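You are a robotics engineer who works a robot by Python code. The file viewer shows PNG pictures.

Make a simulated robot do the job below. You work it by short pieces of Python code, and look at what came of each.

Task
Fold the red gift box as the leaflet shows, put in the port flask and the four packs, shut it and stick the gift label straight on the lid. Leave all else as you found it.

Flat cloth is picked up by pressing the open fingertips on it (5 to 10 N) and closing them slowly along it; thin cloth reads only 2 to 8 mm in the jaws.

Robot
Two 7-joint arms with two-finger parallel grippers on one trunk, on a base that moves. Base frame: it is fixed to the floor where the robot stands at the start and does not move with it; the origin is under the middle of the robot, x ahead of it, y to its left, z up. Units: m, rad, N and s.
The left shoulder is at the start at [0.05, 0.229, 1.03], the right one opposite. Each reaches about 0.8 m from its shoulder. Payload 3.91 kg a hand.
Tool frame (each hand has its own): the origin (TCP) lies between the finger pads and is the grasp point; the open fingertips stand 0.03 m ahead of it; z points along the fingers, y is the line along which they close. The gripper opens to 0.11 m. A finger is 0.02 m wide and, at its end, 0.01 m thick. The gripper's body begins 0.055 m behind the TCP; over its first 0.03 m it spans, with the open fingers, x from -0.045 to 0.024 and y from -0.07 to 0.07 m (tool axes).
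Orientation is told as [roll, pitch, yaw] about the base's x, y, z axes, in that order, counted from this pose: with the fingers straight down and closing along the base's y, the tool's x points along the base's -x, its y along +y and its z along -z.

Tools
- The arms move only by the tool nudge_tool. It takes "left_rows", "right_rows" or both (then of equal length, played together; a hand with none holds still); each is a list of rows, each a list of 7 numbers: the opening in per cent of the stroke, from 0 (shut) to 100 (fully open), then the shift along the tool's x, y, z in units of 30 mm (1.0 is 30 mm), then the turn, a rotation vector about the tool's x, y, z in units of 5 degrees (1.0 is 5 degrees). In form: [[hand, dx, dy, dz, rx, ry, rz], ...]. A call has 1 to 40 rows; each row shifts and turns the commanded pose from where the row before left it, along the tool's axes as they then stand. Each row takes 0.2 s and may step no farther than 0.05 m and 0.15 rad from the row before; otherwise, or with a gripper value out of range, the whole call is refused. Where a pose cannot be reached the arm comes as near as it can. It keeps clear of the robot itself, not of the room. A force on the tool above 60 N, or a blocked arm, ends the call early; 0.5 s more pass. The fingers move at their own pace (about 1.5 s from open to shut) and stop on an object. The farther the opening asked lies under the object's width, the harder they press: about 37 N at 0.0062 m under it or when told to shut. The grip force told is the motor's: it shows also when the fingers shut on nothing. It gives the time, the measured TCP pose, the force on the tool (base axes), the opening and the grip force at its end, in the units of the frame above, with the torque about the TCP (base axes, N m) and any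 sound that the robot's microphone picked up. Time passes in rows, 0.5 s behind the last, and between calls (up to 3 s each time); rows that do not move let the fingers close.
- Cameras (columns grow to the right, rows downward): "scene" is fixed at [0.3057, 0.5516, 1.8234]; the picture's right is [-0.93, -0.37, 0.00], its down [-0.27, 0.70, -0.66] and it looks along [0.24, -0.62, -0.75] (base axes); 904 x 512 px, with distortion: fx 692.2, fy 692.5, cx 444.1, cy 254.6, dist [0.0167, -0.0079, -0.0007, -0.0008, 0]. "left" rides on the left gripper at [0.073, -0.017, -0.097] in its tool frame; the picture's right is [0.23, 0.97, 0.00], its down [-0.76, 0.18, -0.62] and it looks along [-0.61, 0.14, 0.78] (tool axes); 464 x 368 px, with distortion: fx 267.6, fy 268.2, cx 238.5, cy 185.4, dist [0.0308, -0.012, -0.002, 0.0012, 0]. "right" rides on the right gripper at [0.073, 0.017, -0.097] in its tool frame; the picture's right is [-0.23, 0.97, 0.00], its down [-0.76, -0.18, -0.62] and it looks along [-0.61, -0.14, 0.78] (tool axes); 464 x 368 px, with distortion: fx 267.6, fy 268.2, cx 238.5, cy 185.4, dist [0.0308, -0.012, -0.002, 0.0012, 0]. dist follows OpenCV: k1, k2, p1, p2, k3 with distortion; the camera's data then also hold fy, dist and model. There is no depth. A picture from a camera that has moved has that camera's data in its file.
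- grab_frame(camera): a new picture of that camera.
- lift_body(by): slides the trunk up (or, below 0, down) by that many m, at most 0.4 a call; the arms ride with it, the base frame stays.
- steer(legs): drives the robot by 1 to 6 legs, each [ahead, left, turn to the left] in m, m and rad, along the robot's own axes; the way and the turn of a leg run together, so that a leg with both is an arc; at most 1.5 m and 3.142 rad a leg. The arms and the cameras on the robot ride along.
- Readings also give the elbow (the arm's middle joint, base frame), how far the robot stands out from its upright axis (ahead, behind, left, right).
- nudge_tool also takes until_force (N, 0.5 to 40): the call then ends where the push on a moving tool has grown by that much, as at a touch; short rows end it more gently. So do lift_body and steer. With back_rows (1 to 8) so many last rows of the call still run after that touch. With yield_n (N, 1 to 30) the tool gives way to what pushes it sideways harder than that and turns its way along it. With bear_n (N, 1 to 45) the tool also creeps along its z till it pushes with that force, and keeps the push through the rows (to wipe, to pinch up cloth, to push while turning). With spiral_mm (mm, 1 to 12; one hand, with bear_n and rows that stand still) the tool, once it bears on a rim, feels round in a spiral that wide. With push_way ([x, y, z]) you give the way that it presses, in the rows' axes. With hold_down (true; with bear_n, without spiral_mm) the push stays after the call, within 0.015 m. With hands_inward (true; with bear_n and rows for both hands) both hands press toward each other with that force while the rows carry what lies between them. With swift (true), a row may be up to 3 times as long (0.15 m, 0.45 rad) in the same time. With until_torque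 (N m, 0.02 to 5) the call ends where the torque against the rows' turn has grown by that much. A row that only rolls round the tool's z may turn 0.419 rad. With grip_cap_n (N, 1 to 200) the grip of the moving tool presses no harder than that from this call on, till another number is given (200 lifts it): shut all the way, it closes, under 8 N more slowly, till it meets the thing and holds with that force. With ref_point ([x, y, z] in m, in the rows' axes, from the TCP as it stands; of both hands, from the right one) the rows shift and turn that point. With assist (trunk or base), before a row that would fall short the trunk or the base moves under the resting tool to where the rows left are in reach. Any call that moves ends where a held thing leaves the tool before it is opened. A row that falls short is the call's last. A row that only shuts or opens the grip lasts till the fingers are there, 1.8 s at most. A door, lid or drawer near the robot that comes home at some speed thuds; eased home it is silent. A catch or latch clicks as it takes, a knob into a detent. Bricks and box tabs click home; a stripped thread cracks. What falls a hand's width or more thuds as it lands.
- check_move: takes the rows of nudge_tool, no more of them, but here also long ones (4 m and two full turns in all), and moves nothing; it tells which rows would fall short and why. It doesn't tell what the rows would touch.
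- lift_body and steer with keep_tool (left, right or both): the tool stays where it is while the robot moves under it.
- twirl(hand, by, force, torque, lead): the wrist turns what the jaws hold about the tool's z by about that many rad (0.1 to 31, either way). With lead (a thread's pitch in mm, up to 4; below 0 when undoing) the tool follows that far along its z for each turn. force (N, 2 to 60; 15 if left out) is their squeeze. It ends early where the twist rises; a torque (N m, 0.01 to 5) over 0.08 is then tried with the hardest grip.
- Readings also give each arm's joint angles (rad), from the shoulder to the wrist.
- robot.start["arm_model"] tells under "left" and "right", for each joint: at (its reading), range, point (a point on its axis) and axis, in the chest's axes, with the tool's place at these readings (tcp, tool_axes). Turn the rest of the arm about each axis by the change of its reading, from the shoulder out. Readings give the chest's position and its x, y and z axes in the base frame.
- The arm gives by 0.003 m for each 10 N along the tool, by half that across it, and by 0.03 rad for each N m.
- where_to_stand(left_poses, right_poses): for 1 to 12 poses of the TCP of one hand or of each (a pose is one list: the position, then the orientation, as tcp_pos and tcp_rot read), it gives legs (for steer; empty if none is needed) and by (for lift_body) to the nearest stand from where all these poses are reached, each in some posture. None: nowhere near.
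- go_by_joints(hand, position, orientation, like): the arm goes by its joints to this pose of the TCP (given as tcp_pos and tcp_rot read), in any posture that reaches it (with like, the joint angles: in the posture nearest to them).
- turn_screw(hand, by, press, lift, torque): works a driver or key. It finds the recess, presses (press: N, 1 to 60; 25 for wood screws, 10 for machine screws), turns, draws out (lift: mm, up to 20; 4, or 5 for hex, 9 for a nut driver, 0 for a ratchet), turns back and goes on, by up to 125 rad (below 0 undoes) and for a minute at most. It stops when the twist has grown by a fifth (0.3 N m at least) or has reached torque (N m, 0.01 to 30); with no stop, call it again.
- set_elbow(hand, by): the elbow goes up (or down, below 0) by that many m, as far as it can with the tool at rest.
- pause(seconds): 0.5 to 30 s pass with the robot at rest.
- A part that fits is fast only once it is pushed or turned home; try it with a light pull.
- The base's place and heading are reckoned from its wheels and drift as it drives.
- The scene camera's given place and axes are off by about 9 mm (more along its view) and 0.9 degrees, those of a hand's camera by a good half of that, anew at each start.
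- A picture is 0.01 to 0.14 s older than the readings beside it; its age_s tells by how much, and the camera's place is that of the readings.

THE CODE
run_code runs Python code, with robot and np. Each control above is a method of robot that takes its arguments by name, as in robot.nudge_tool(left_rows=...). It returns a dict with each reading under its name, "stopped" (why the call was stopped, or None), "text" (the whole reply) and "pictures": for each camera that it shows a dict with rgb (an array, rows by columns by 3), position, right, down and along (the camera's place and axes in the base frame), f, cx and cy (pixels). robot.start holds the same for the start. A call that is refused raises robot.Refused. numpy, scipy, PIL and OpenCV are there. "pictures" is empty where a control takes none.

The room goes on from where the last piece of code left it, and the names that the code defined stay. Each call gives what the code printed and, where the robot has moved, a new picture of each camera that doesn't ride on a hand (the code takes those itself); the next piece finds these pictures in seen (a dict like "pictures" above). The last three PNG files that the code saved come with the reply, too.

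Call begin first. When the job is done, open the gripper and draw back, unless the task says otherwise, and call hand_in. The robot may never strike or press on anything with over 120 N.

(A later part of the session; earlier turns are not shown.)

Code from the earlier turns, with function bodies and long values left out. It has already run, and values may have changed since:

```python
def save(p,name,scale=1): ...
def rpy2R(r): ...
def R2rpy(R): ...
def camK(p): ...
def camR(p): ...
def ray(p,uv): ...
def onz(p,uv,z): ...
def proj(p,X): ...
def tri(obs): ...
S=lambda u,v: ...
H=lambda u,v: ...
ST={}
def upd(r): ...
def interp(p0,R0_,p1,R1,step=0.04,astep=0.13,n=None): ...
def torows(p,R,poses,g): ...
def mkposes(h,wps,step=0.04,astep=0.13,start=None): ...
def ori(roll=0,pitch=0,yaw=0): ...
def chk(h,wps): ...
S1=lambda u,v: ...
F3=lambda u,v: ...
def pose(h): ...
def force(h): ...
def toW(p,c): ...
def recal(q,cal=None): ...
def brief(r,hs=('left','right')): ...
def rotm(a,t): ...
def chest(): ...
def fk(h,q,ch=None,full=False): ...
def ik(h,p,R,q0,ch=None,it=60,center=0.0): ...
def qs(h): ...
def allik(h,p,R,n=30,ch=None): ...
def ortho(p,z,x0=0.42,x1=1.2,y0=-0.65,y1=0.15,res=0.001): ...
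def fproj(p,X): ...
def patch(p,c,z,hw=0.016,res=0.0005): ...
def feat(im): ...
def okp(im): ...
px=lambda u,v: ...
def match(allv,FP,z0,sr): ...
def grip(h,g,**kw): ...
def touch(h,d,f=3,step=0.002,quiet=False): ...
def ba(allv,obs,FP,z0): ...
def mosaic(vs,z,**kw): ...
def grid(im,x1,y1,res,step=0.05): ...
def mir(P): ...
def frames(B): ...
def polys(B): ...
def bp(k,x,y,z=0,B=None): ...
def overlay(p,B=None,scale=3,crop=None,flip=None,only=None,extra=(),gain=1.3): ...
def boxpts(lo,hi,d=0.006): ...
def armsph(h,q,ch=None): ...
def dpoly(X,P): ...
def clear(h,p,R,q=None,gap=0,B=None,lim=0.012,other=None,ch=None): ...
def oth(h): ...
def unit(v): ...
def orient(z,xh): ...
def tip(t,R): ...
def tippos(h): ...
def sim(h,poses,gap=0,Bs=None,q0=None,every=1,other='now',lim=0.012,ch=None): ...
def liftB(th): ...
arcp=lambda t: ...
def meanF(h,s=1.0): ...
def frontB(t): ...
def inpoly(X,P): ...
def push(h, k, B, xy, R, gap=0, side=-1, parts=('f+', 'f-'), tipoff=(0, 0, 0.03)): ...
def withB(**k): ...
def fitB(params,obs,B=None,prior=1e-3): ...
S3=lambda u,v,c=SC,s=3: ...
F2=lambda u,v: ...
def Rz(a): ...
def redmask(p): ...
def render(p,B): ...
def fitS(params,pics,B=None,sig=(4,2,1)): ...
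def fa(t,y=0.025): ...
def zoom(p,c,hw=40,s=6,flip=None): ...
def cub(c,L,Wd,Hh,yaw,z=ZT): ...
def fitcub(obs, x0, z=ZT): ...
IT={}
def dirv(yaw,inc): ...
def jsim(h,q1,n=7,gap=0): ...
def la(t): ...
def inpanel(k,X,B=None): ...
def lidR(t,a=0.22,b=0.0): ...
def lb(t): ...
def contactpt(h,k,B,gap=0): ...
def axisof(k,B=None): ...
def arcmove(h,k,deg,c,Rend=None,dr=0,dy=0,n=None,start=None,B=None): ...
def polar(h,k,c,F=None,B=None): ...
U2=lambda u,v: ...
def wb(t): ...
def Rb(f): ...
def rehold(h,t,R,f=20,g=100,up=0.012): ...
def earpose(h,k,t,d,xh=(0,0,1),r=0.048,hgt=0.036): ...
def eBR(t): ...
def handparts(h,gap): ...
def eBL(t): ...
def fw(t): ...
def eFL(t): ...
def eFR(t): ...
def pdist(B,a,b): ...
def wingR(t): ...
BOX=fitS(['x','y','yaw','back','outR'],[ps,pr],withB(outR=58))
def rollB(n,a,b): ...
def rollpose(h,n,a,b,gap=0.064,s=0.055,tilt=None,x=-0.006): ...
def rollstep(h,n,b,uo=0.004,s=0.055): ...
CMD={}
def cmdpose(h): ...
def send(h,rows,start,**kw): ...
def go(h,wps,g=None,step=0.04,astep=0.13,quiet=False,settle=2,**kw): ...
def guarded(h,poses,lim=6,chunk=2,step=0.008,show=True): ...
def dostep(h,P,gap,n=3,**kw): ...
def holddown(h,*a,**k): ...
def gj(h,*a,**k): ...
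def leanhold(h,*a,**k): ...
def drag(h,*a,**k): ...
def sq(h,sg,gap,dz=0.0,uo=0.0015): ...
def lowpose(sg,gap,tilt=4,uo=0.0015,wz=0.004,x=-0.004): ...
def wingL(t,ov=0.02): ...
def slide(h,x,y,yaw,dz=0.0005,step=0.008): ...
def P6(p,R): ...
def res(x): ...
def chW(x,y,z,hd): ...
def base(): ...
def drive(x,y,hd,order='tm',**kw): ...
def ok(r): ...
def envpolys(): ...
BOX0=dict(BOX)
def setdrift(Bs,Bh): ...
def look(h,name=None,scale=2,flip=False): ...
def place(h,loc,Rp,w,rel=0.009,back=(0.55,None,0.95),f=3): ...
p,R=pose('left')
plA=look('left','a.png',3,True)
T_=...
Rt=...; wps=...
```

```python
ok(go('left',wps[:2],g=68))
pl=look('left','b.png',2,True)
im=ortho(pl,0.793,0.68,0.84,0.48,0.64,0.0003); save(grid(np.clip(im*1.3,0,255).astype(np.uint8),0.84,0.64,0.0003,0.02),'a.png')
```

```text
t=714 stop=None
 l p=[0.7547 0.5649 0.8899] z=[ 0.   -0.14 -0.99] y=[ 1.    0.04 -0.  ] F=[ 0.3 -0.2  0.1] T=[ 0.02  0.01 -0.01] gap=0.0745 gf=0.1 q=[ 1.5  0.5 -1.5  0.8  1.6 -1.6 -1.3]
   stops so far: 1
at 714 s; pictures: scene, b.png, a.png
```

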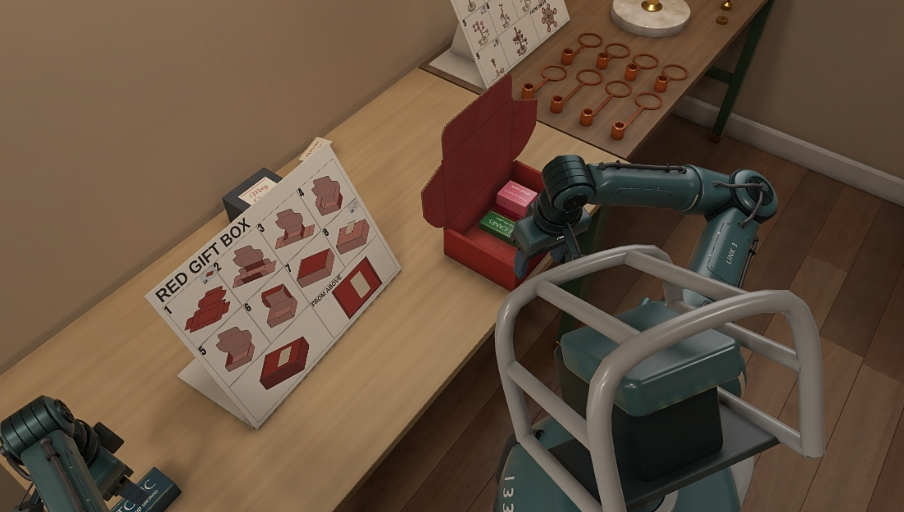

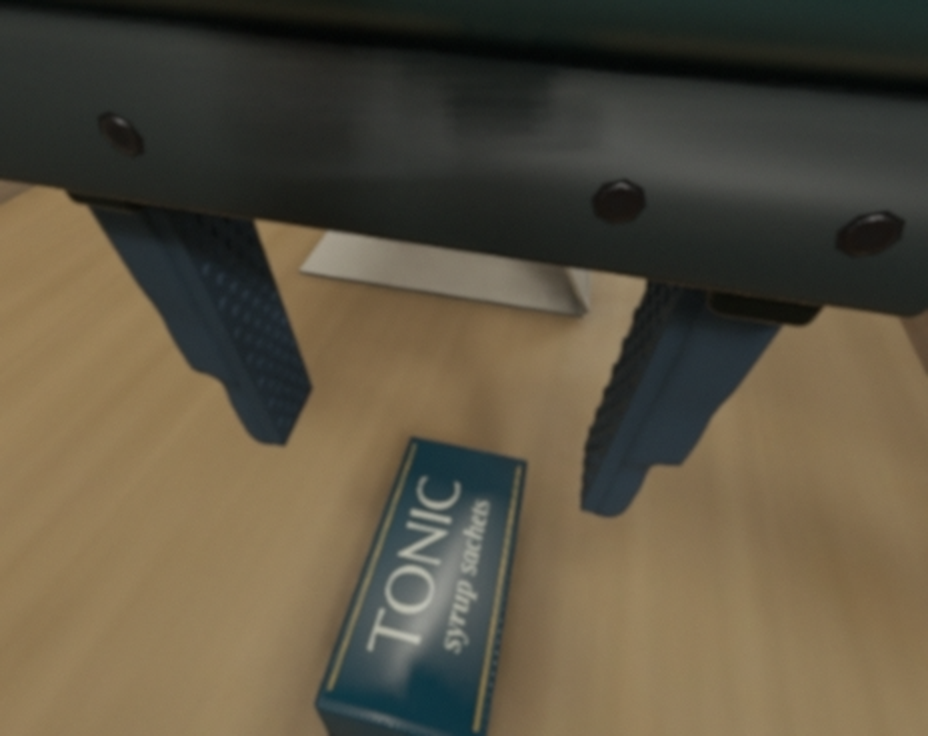

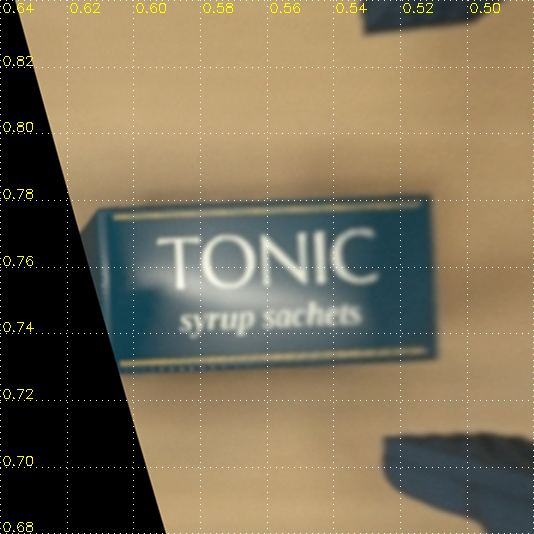

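```python
assert guarded('left',[tip((0.755,0.560,0.82),Rt),tip((0.755,0.560,0.778),Rt)],lim=5,step=0.012)
r=grip('left',0,grip_cap_n=14); brief(r,['left']); tg=tippos('left'); print(tg); wT=r['left_finger_gap']
F0=meanF('left')
p,R=cmdpose('left'); ok(go('left',[(p+[0,0,0.01],None),(p+[-0.01,0,0.08],None)],step=0.012,quiet=True))
print(F0,meanF('left'))
ok(go('left',[((0.68,0.54,0.94),ori(0,-8,-40)),((0.59,0.48,0.96),ori(0,-8,0))],step=0.03))
drive(0.06,0.286,1,'m'); drive(0.06,-0.25,1,'m')
brief(upd(robot.pause(seconds=0.5)))
ok(go('left',[((0.54,-0.23,0.95),ori(0,-8,0))],step=0.03)); p2=look('left')
save(overlay(p2,BOX,scale=2),'c.png')
```

```text
[[-0.6, -0.7, 0.1], [0.1, 0.1, 0.8], [0.1, -0.3, -0.1], [0.4, -0.3, 0.5]]
t=720 stop=None
 l p=[0.7543 0.5654 0.8081] z=[ 0.01 -0.14 -0.99] y=[ 1.    0.05 -0.  ] F=[-0.  -1.   0.2] T=[ 0.   -0.01 -0.01] gap=0.0498 gf=11.6 q=[ 1.4  0.4 -1.5  0.7  1.6 -1.4 -1.3]
   stops so far: 1
[0.7544 0.5613 0.7784]
[-0.07 -0.12  0.1 ] [-0.34  0.12 -2.3 ]
t=727 stop=None
 l p=[0.5893 0.4814 0.96  ] z=[ 0.14  0.   -0.99] y=[0. 1. 0.] F=[-1.   0.2 -1.5] T=[-0.02  0.03  0.  ] gap=0.0498 gf=10.9 q=[ 1.7  0.8 -1.5  1.9  1.6 -1.6  1. ]
   stops so far: 1
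[0.065 0.28  1.306] None []
[ 0.051 -0.25   0.504] None []
t=734 stop=None
 l p=[ 0.5139 -0.0558  0.9615] z=[ 0.14 -0.   -0.99] y=[0.01 1.   0.  ] F=[-0.6  0.2 -2. ] T=[ 0.02 -0.04  0.  ] gap=0.0498 gf=10.9 q=[ 1.7  0.8 -1.5  1.9  1.6 -1.6  1. ]
 r p=[ 0.3615 -0.5931  0.9992] z=[ 0.15 -0.08 -0.99] y=[ 0.43  0.9  -0.  ] F=[-0.2 -0.4 -0.4] T=[-0.02 -0.01  0.  ] gap=0.0601 gf=0.0 q=[ 1.7  1.5 -1.3  2.4  1.7 -1.8  1.3]
   stops so far: 1
t=736 stop=None
 l p=[ 0.5382 -0.2282  0.9487] z=[ 0.14 -0.   -0.99] y=[-0.  1. -0.] F=[ 0.6  1.2 -1.8] T=[-0.01 -0.02  0.03] gap=0.0498 gf=11.3 q=[ 1.7  0.3 -1.5  1.6  1.5 -1.6  1.3]
   stops so far: 1
at 736 s; pictures: scene, c.png
```

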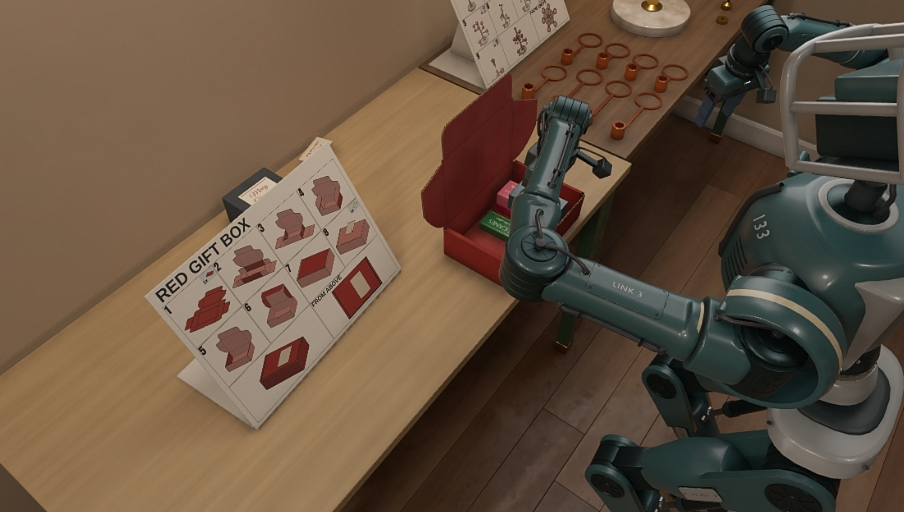

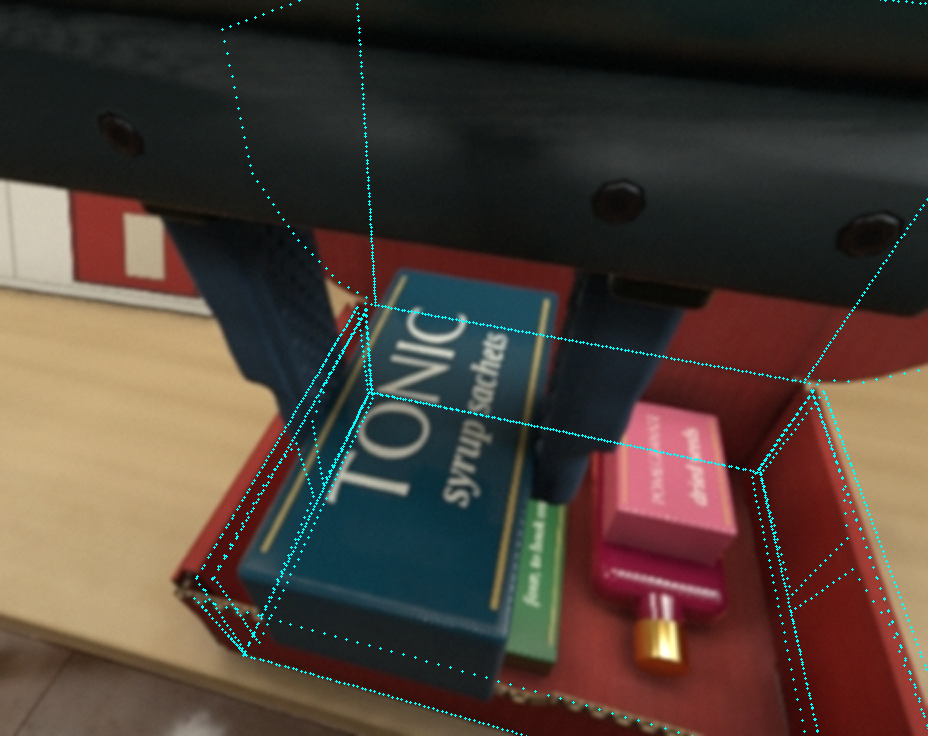

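```python
B1=fitB(['x','y','yaw'],[(p2,'base',(0.0835,-0.1205),F2(745,467)),(p2,'front',(-0.1575,0.126),F2(176,590)),(p2,'base',(-0.0855,0.1285),F2(228,650)),(p2,'back',(0.1585,-0.126),F2(813,386))])
BOX.update(B1); setdrift(BOX0,BOX); IT.pop('tonic')
save(overlay(p2,BOX,scale=2),'b.png')
im=ortho(p2,0.78,0.5,0.72,-0.42,-0.11,0.0004); print(inpanel('base',onz(p2,F2(558,655),0.78)))
Rp=ori(0,-8,BOX['yaw']); tp=bp('base',0.021,0.071,0.0195)
q=sim('left',mkposes('left',[tip(tp+[0,0,0.09],Rp),tip(tp,Rp)],step=0.04),gap=0.059,lim=0.012)
```

```text
{'x': 0.6053, 'y': -0.2653, 'yaw': -0.8} res [ 0.8 -2.9 -1.3 -0.2  0.3  0.2  0.3  0. ]
[-0.0561 -0.0176  0.019 ]
0 [ 0.567 -0.217  0.933]  j6 0.46 {}
1 [ 0.595 -0.206  0.916]  j6 0.50 {}
2 [ 0.623 -0.195  0.9  ]  j6 0.53 {}
3 [ 0.623 -0.195  0.87 ]  j6 0.57 {'f+:spL': 12, 'f+:inL': 12}
4 [ 0.623 -0.195  0.84 ]  j6 0.62 {'f+:spL': 6, 'f+:inL': 6}
5 [ 0.623 -0.195  0.81 ]  j2 0.63 {'f+:eBL': 10, 'f+:outL': 12, 'f+:spL': 6, 'f+:inL': 6}
at 736 s; pictures: b.png
```

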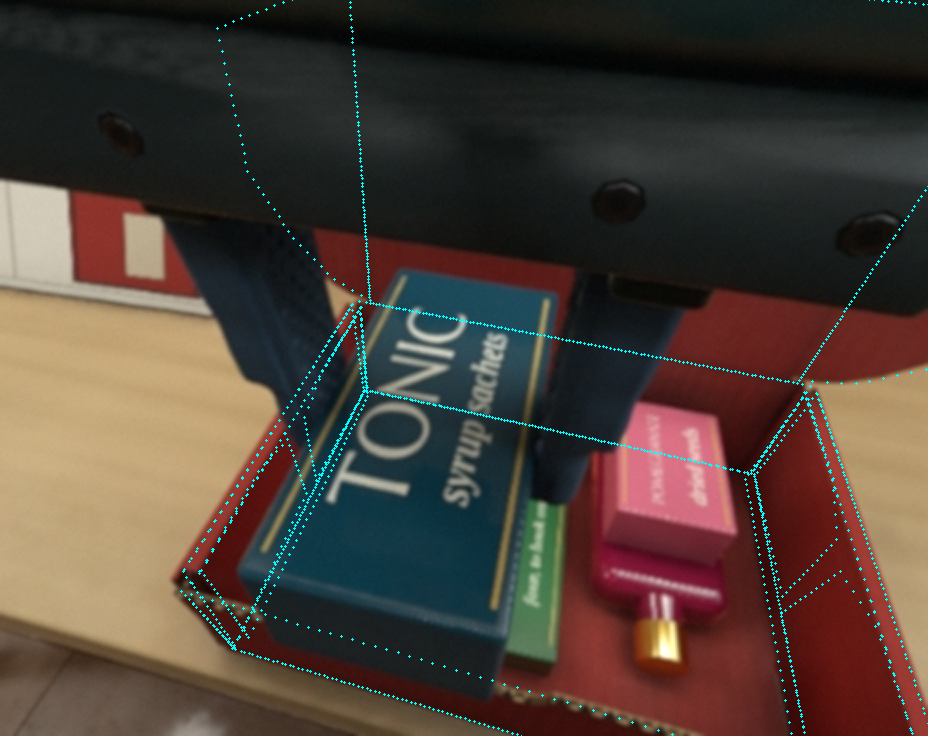

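```python
pl=place('left',(0.020,0.071,0.0195),Rp,wT,f=3.5)
```

```text
[[0.4, -0.6, -1.9], [-0.4, 0.1, -1.9], [-0.6, 0.2, -2.0], [-0.5, 0.7, -2.7]]
t=743 stop=stopped in row 6 (left hand): the force on the tool changed by as much as was asked; the commanded pose now lies on the row's line, as far along as the tool got
 l p=[ 0.6226 -0.1934  0.8091] z=[ 0.14 -0.   -0.99] y=[0.01 1.   0.  ] F=[ 0.4 -0.5 -1.4] T=[-0.02  0.    0.  ] gap=0.0498 gf=11.2 q=[ 1.5  0.2 -1.7  1.2  1.4 -1.3  1. ]
   stops so far: 1 | stopped in row 6 (left hand): the force on the tool changed by as much as was asked; the commanded pose now lies on the row's line, as far along as the tool got
[0.0205 0.0721 0.0184]
t=743 stop=None
 l p=[ 0.6227 -0.1936  0.8093] z=[ 0.14 -0.   -0.99] y=[0.01 1.   0.  ] F=[ 0.9 -0.2  0.4] T=[0.03 0.02 0.03] gap=0.0587 gf=0.2 q=[ 1.5  0.2 -1.7  1.2  1.4 -1.3  1. ]
   stops so far: 1
[[-0.6, -0.8, 0.7], [-0.6, -0.4, 0.0], [-0.8, 0.5, 0.0], [0.0, -0.1, -1.1]]
at 748 s; pictures: scene, c.png
```

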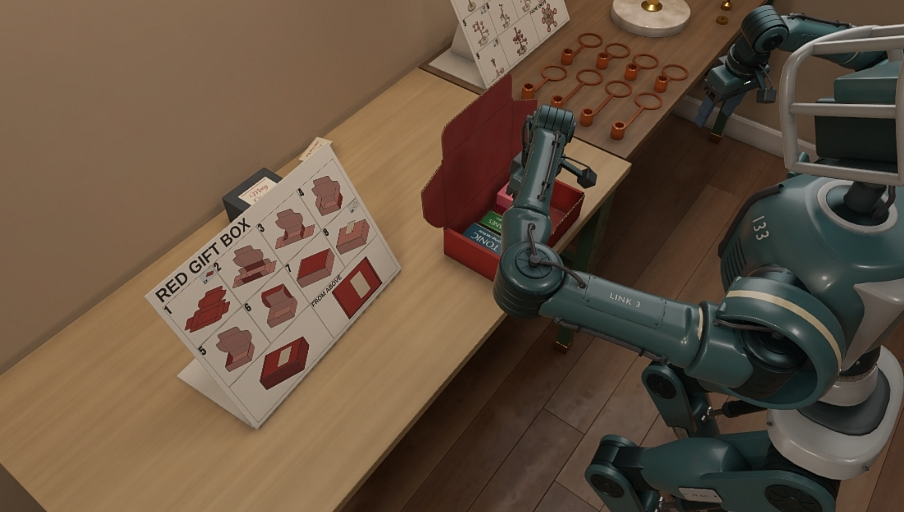

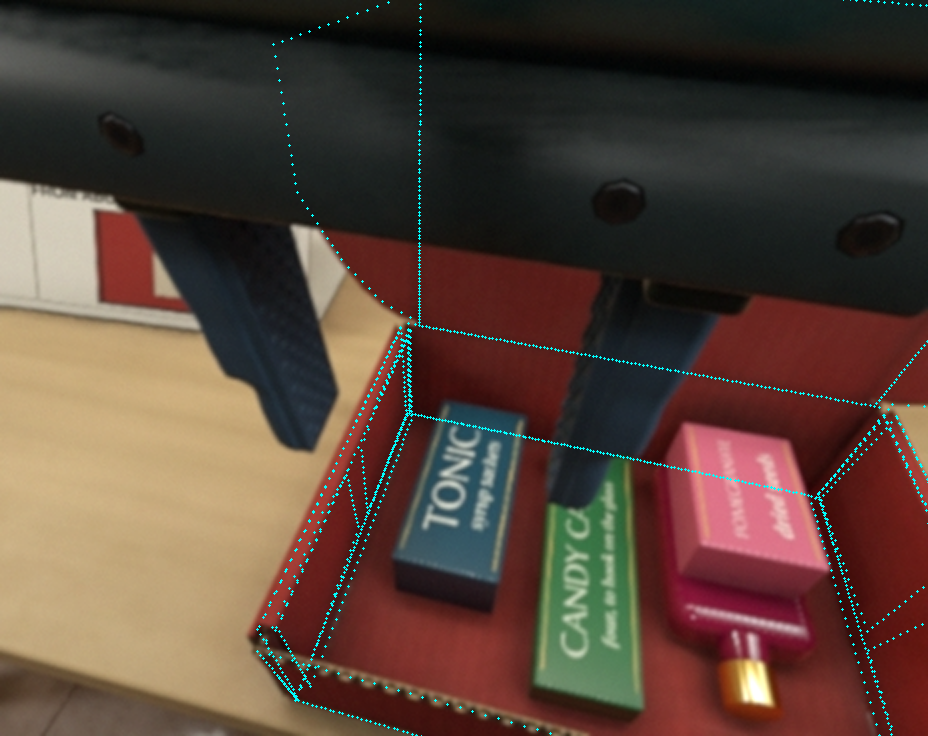

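```python
ok(go('left',[((0.46,-0.05,1.0),None),((0.36,0.14,1.02),ori(0,-10,0))],g=100,quiet=True))
print(chest()[0],ST['trunk travel left (down, up)'])
S_=np.array([1.095,-0.186]); q0=np.array([1.6,1.2,-1.7,0.8,1.7,-1.2,0.3])
for (bx,by,hd,z) in ((0.26,-0.27,70,1.24),(0.26,-0.27,70,1.27),(0.26,-0.30,65,1.24),(0.26,-0.25,75,1.22)):
    ch=chW(bx,by,z,hd)
    for tl in (20,25,30):
        p,R=tip((*S_,0.78),ori(0,-tl,15)); q,e=ik('right',p,R,q0,ch,center=0.05)
        print((bx,by,hd,z),tl,round(e,4),np.round(q,2),np.round(fk('right',q,ch,True)[2][3],2),{k:v for k,v in clear('right',p,R,q,0.1,ch=ch,lim=0.08).items() if k.startswith('arm') and 'table' not in k})
```

```text
[ 0.0542 -0.25    1.0814] [-0.299, 0.204]
(0.26, -0.27, 70, 1.24) 20 0.0 [ 0.92  1.18 -1.79  0.59  2.08 -0.6   0.27] [ 0.79 -0.3   1.15] {'arm:tuck': 55, 'arm:wall': 83}
(0.26, -0.27, 70, 1.24) 25 0.0 [ 0.95  1.25 -1.86  0.75  1.92 -0.45  0.47] [ 0.79 -0.31  1.17] {'arm:tuck': 65}
(0.26, -0.27, 70, 1.24) 30 0.0 [ 0.98  1.28 -1.94  0.86  1.66 -0.32  0.77] [ 0.8  -0.32  1.17] {'arm:tuck': 72}
(0.26, -0.27, 70, 1.27) 20 0.0001 [ 0.79  1.03 -1.68  0.32  2.23 -0.63  0.09] [ 0.77 -0.27  1.14] {'arm:tuck': 46, 'arm:wall': 83}
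(0.26, -0.27, 70, 1.27) 25 0.0 [ 0.82  1.13 -1.78  0.57  2.08 -0.44  0.31] [ 0.78 -0.3   1.17] {'arm:tuck': 67}
(0.26, -0.27, 70, 1.27) 30 0.0 [ 0.85  1.18 -1.88  0.71  1.86 -0.29  0.6 ] [ 0.79 -0.3   1.18] {'arm:tuck': 76}
(0.26, -0.3, 65, 1.24) 20 0.0001 [ 0.98  0.93 -1.68  0.33  1.96 -0.72  0.22] [ 0.77 -0.3   1.13] {'arm:lid': 86, 'arm:tuck': 27, 'arm:wall': 83}
(0.26, -0.3, 65, 1.24) 25 0.0 [ 1.    1.04 -1.77  0.59  1.79 -0.56  0.48] [ 0.78 -0.33  1.14] {'arm:tuck': 44}
(0.26, -0.3, 65, 1.24) 30 0.0 [ 1.03  1.09 -1.86  0.73  1.59 -0.44  0.75] [ 0.79 -0.34  1.15] {'arm:tuck': 52}
(0.26, -0.25, 75, 1.22) 20 0.0 [ 0.96  1.4  -1.97  0.77  2.24 -0.51  0.23] [ 0.8  -0.29  1.17] {'arm:tuck': 68, 'arm:wall': 83}
(0.26, -0.25, 75, 1.22) 25 0.0 [ 1.01  1.44 -2.02  0.9   2.06 -0.37  0.42] [ 0.8  -0.3   1.18] {'arm:tuck': 74}
(0.26, -0.25, 75, 1.22) 30 0.0 [ 1.03  1.47 -2.08  0.99  1.74 -0.25  0.75] [ 0.8  -0.3   1.19] {'arm:tuck': 77}
at 750 s; pictures: scene
```

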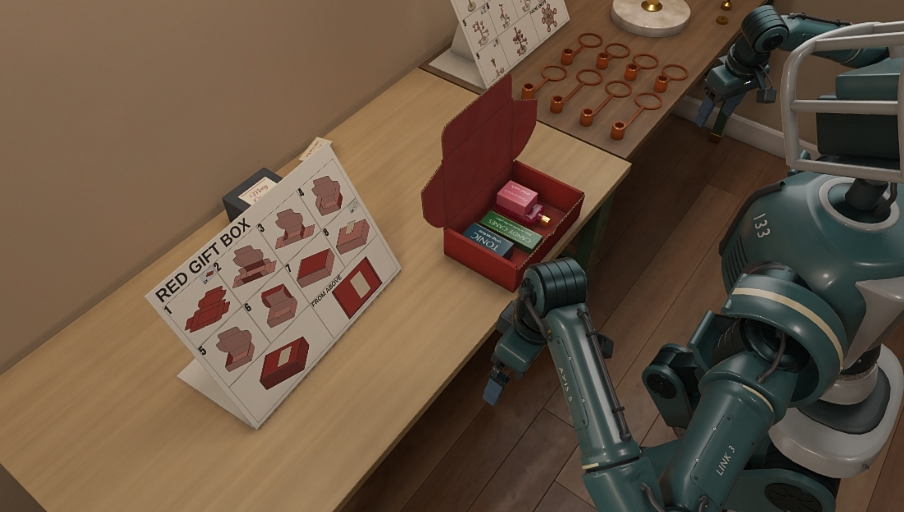

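```python
IT['sugar']=np.array([1.095,-0.186,0.0853,0.0429,0.0371,104.5])
CMD.clear(); upd(robot.lift_body(by=0.16)); print(chest()[0])
c,Rc=chest(); p,R=pose('right'); ch=chW(0.26,-0.26,c[2],72)
# where the hand rides during the drive
for (bx,by,hd) in ((0.052,-0.25,30),(0.052,-0.25,72),(0.15,-0.255,72),(0.2,-0.258,72),(0.26,-0.26,72)):
    k=chW(bx,by,c[2],hd); pp,RR=fk('right',qs('right'),k); print(np.round(pp,3),clear('right',pp,RR,qs('right'),0.1,ch=k,lim=0.08))
Rs=ori(0,-22,15)
wps=[((0.82,-0.17,1.17),ori(0,-22,35)),((0.95,-0.22,1.08),Rs),((1.02,-0.205,0.92),Rs),tip((*S_,0.78),Rs)]
q=sim('right',mkposes('right',wps,start=(pp,RR)),gap=0.1,lim=0.05,every=2,ch=ch,other=None)
```

```text
[ 0.0552 -0.2484  1.237 ]
[ 0.488 -0.398  1.158] {}
[ 0.475 -0.068  1.158] {}
[ 0.573 -0.073  1.158] {}
[ 0.623 -0.076  1.158] {}
[ 0.683 -0.078  1.158] {}
0 [ 0.71  -0.096  1.161]  j4 0.15 {}
2 [ 0.765 -0.133  1.165]  j4 0.18 {}
4 [ 0.82 -0.17  1.17]  j4 0.26 {}
6 [ 0.872 -0.19   1.134]  j4 0.38 {}
8 [ 0.924 -0.21   1.098]  j2 0.47 {}
10 [ 0.964 -0.217  1.048]  j2 0.53 {}
12 [ 0.992 -0.211  0.984]  j2 0.65 {}
14 [ 1.02  -0.205  0.92 ]  j3 0.80 {}
16 [ 1.052 -0.197  0.864]  j3 0.75 {'f+:sugar': 41, 'f-:sugar': 41}
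18 [ 1.084 -0.189  0.808]  j4 0.68 {'f+:table': 16, 'f+:sugar': 7, 'f-:table': 16, 'f-:wall': 46, 'f-:sugar': 7}
at 753 s; pictures: scene
```

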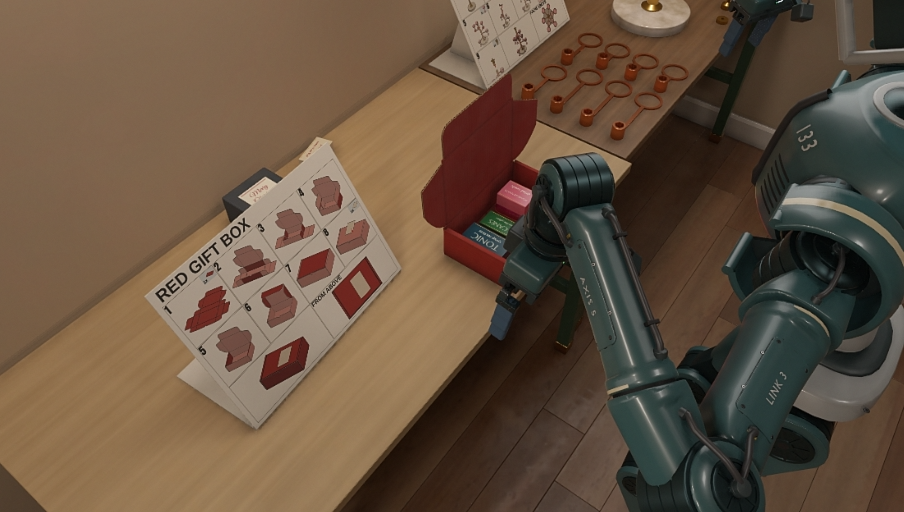

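```python
r=drive(0.255,-0.26,72,'tm'); assert not r['stopped']
q=sim('right',mkposes('right',wps),gap=0.1,lim=0.04,every=4); chk('right',wps)
ok(go('right',wps[:2],g=100,quiet=True)); prA=look('right','a.png',2,True)
ok(go('right',wps[2:3],g=100)); prB=look('right','b.png',3,True)
```

```text
[ 0.055 -0.248 71.035] None []
[ 0.255 -0.259 71.264] None []
0 [ 0.709 -0.101  1.162]  j4 0.16 {}
4 [ 0.82 -0.17  1.17]  j4 0.28 {}
8 [ 0.924 -0.21   1.098]  j2 0.50 {}
12 [ 0.992 -0.211  0.984]  j2 0.68 {}
16 [ 1.052 -0.197  0.864]  j3 0.79 {}
18 [ 1.084 -0.189  0.808]  j4 0.62 {'f+:table': 16, 'f+:sugar': 7, 'f-:table': 16, 'f-:sugar': 7}
19 every row is in reach
t=763 stop=None
 r p=[ 1.0227 -0.2046  0.9161] z=[ 0.36  0.1  -0.93] y=[-0.26  0.96  0.  ] F=[-0.9 -0.4 -0.9] T=[ 0.01 -0.03 -0.01] gap=0.1096 gf=0.1 q=[ 1.6  1.7 -2.1  1.4  1.4 -0.8  0.8]
   stops so far: 1
at 763 s; pictures: scene, a.png, b.png
```

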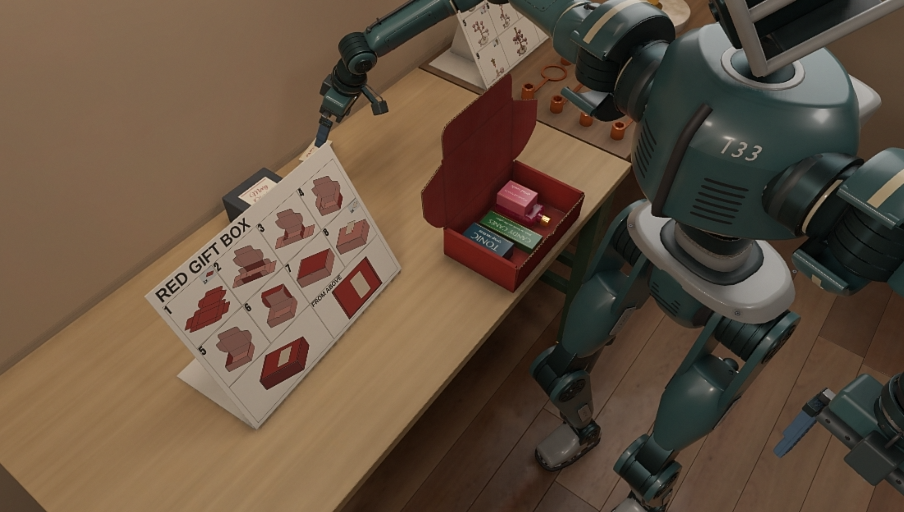

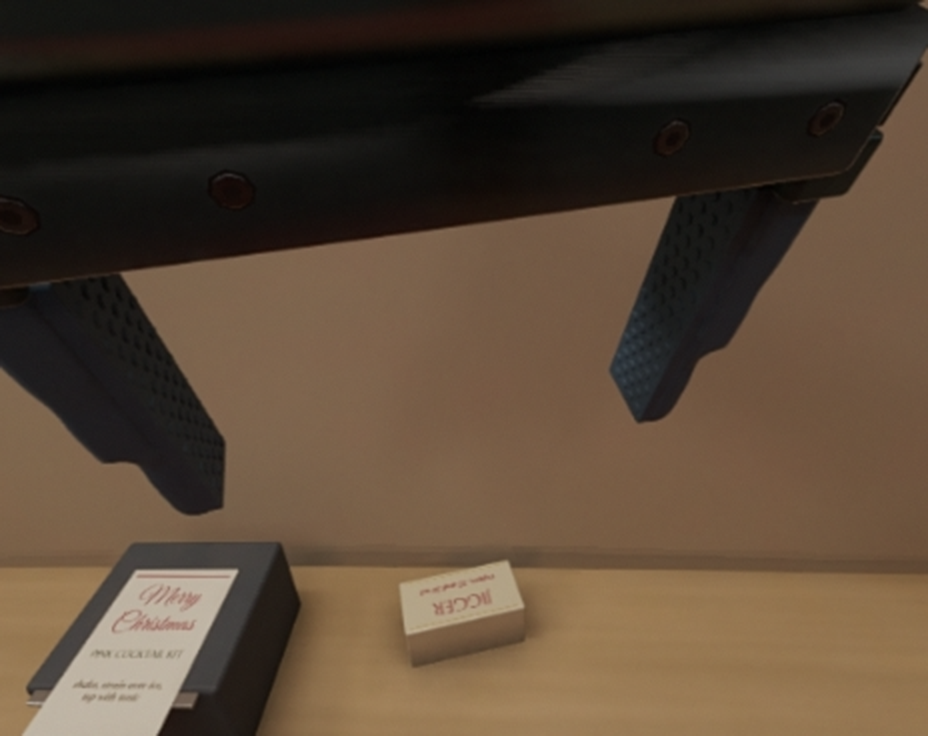

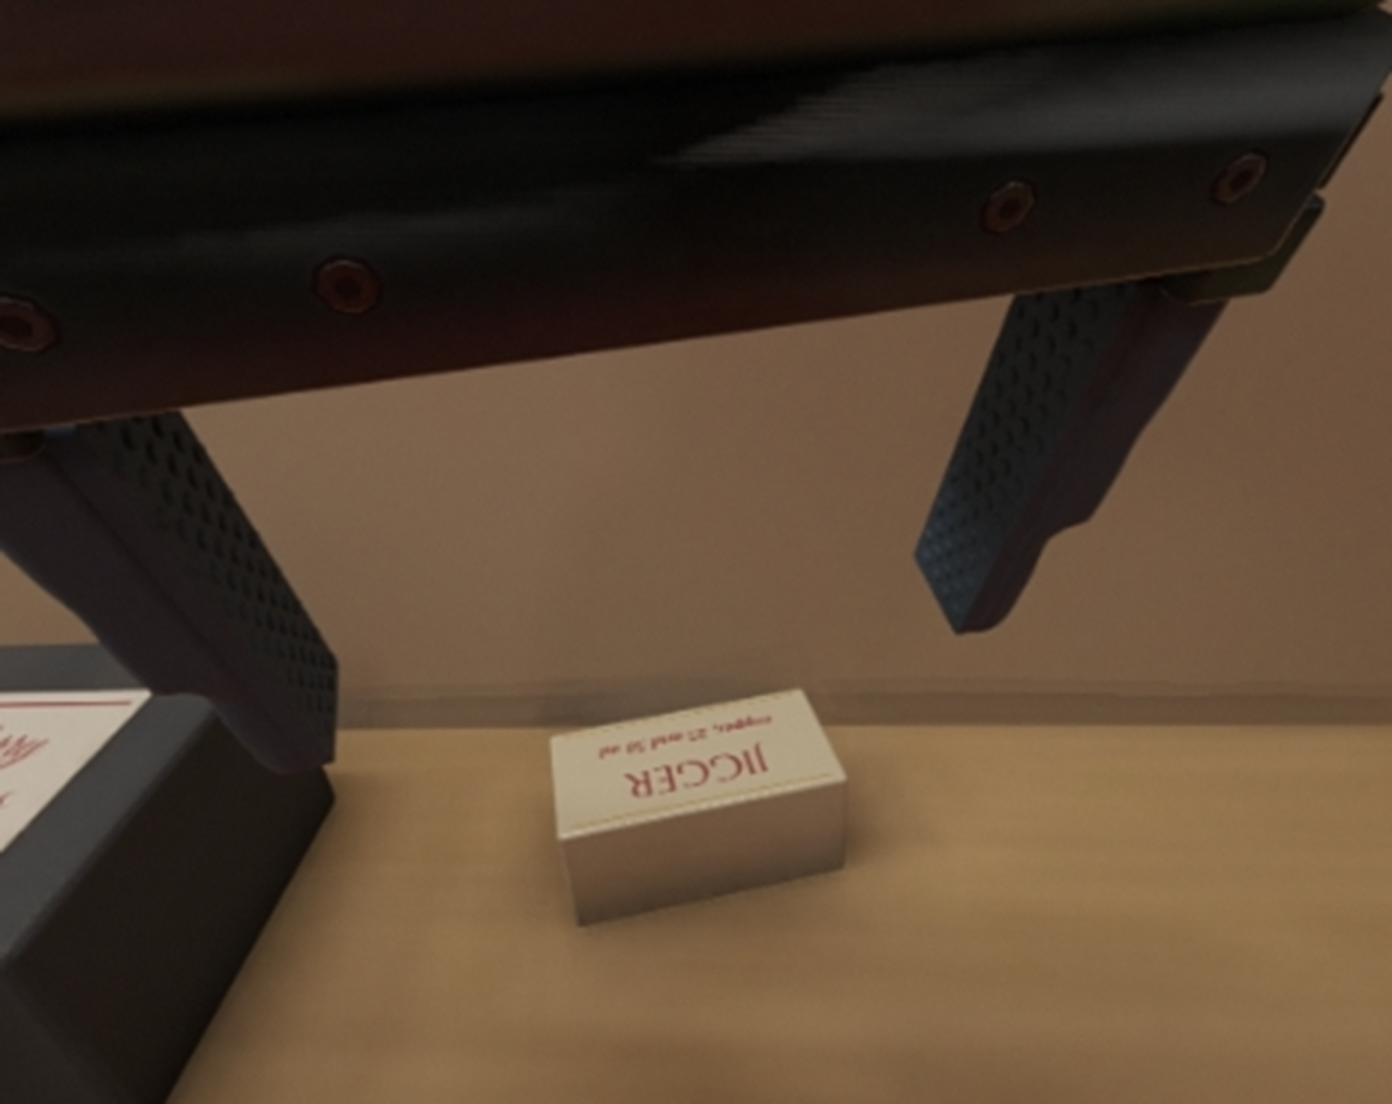

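```python
J_=fitcub([(prB,1,-1,1,F3(551,737)),(prB,-1,-1,1,F3(803,688)),(prB,-1,1,1,F3(846,776)),(prB,1,1,1,F3(559,837)),(prB,1,1,0,F3(579,924)),(prB,-1,1,0,F3(843,866))],IT['sugar'])
IT['sugar']=J_
w1=[((1.00,-0.17,0.97),ori(0,-15,60))]; w2=[((1.02,-0.17,0.88),ori(0,-28,85))]
q=sim('right',mkposes('right',w1+w2),gap=0.11,lim=0.05,every=3)
ok(go('right',w1)); LA=look('right','a.png',3,True)
ok(go('right',w2)); LB=look('right','b.png',3,True)
```

```text
[  1.0993  -0.2013   0.0856   0.0409   0.0394 103.608 ] [-0.1  0.1  0.4 -0.3 -0.3 -0.1 -0.2  0.3  0.3 -0.3 -0.1  0.2]
0 [ 1.019 -0.2    0.924]  j3 0.58 {}
3 [ 1.01  -0.185  0.947]  j3 0.74 {}
6 [ 1.   -0.17  0.97]  j2 0.83 {}
9 [ 1.015 -0.17   0.902]  j5 0.52 {}
10 [ 1.02 -0.17  0.88]  j5 0.18 {'f-:sugar': 49}
t=765 stop=None
 r p=[ 1.0002 -0.1689  0.9671] z=[ 0.13  0.23 -0.97] y=[-0.86  0.5   0.  ] F=[ 0.  -1.2  0.3] T=[ 0.02 -0.    0.01] gap=0.1096 gf=0.1 q=[ 1.6  1.7 -1.9  1.4  1.7 -1.1 -0.2]
   stops so far: 1
t=766 stop=None
 r p=[ 1.02   -0.1686  0.8796] z=[ 0.03  0.47 -0.88] y=[-1.    0.09  0.01] F=[0.6 0.7 0. ] T=[ 0.02 -0.03  0.01] gap=0.1096 gf=0.0 q=[ 1.5  1.5 -2.3  1.   2.7 -0.7 -1.4]
   stops so far: 1
at 766 s; pictures: scene, a.png, b.png
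```

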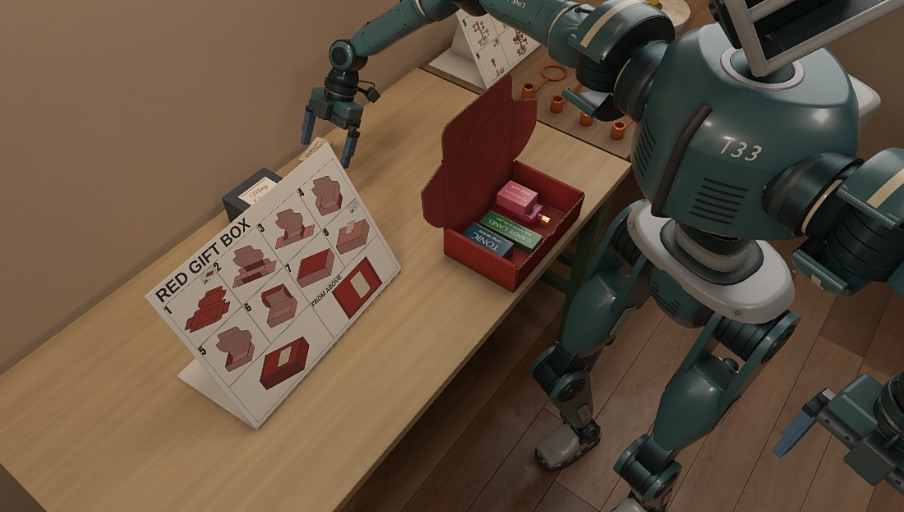

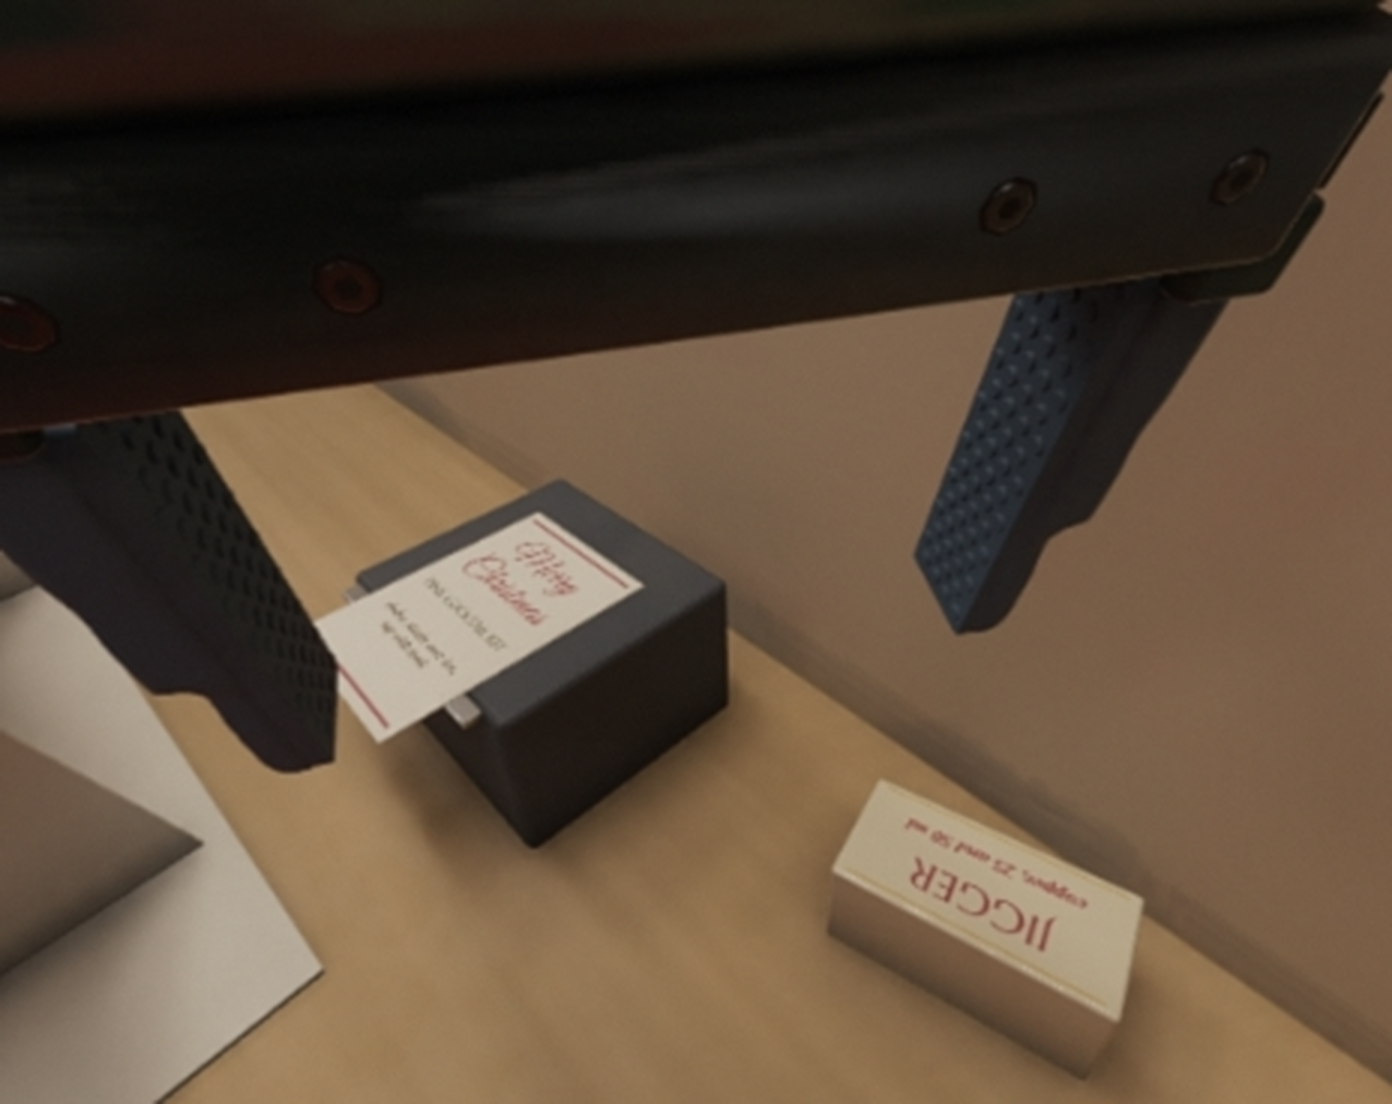

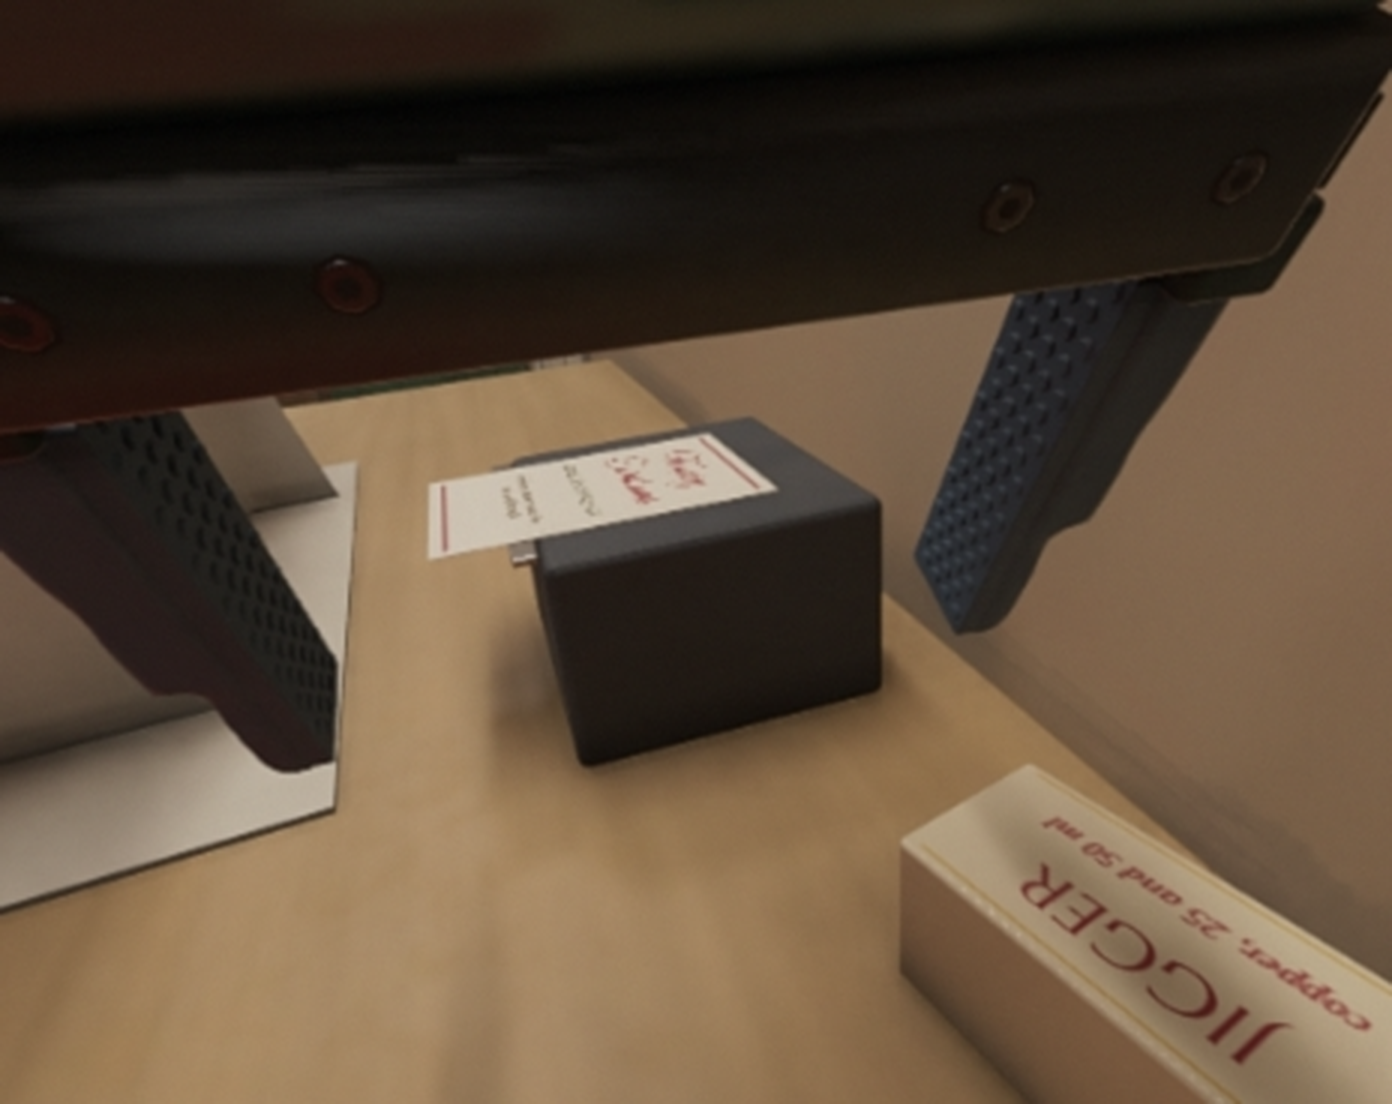

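```python
T3=lambda *o: tri([(p_,np.array(F3(*uv))) for p_,uv in o])
for nm,a,b in [('lab FL',(539,512),(711,433)),('lab FR',(644,585),(777,489)),('lab NR',(381,743),(428,558)),('lab NL',(314,624),(429,482)),('plate',(323,971),(335,809)),('backfoot',(203,844),(218,711)),('jig',(834,868),(902,842)),('bar',(470,727),(514,565))]:
    print(nm,T3((LA,a),(LB,b)))
D_=fitcub([(LA,1,1,1,F3(561,478)),(LA,1,-1,1,F3(726,583)),(LA,-1,-1,1,F3(497,727)),(LA,-1,1,1,F3(357,578)),(LA,-1,-1,0,F3(534,848)),(LA,1,-1,0,F3(728,707)),(LB,1,1,1,F3(752,417)),(LB,1,-1,1,F3(880,500)),(LB,-1,-1,1,F3(545,570)),(LB,-1,-1,0,F3(585,766)),(LB,1,-1,0,F3(880,688))],[1.08,0.0,0.11,0.11,0.07,0])
Rs=ori(0,-22,J_[5]-90); gJ=np.array([J_[0]+0.002,J_[1],0.777])
wps=[((1.02,-0.19,0.93),ori(0,-22,50)),tip(gJ+[-0.02,-0.005,0.07],Rs)]
ok(go('right',wps,g=100,quiet=True)); pr=look('right','b.png',2,True)
assert guarded('right',[tip(gJ,Rs)],lim=5,step=0.012)
r=grip('right',0,grip_cap_n=14); brief(r,['right']); tg=tippos('right'); print(tg); wJ=r['right_finger_gap']
F0=meanF('right')
p,R=cmdpose('right'); ok(go('right',[(p+[0,0,0.01],None),(p+[-0.03,0,0.08],None)],step=0.012,quiet=True))
print(F0,meanF('right')); pr=look('right','c.png',2,True)
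```

```text
lab FL (array([1.0944, 0.0295, 0.8381]), [array([-0.2,  0.2]), array([ 0.3, -0.2])])
lab FR (array([ 1.0914, -0.0474,  0.8389]), [array([ 0.1, -0.1]), array([-0.2,  0.1])])
lab NR (array([ 0.9776, -0.0456,  0.8394]), [array([ 0.1, -0.2]), array([-0.2,  0.1])])
lab NL (array([0.9826, 0.0204, 0.8441]), [array([ 1.7, -2.3]), array([-2.2,  1.8])])
plate (array([ 0.9317, -0.0504,  0.763 ]), [array([-0.,  0.]), array([ 0., -0.])])
backfoot (array([ 0.9109, -0.0152,  0.7987]), [array([  5.6, -14.7]), array([-10.4,  11.8])])
jig (array([ 1.0669, -0.165 ,  0.8007]), [array([ 0.1, -0.2]), array([-0.3,  0.2])])
bar (array([ 1.002 , -0.0597,  0.8375]), [array([ 0.3, -0.5]), array([-0.6,  0.4])])
[ 1.0667 -0.0056  0.1089  0.1156  0.0742 -1.3655] [-0.3 -0.1  0.9  0.9 -0.   0.9  0.6  0.6  1.  -0.7  0.6  1.1 -0.5 -0.9 -0.1 -0.5 -1.2 -0.2  0.1 -1.4 -0.  -1.5]
[[0.6, 0.1, 0.1], [-0.5, 0.8, -0.3], [0.8, -0.6, 0.2], [-0.8, -0.6, 0.1]]
t=775 stop=None
 r p=[ 1.0911 -0.2031  0.8027] z=[ 0.36  0.08 -0.93] y=[-0.23  0.97 -0.  ] F=[ 0.6 -0.4 -0.2] T=[ 0.02 -0.03  0.01] gap=0.0843 gf=10.9 q=[ 1.   1.2 -2.   0.6  2.3 -0.5  0.2]
   stops so far: 1
[ 1.1021 -0.2006  0.7749]
[-0.51 -1.17  0.  ] [-0.36 -0.2  -0.2 ]
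at 779 s; pictures: scene, b.png, c.png
```

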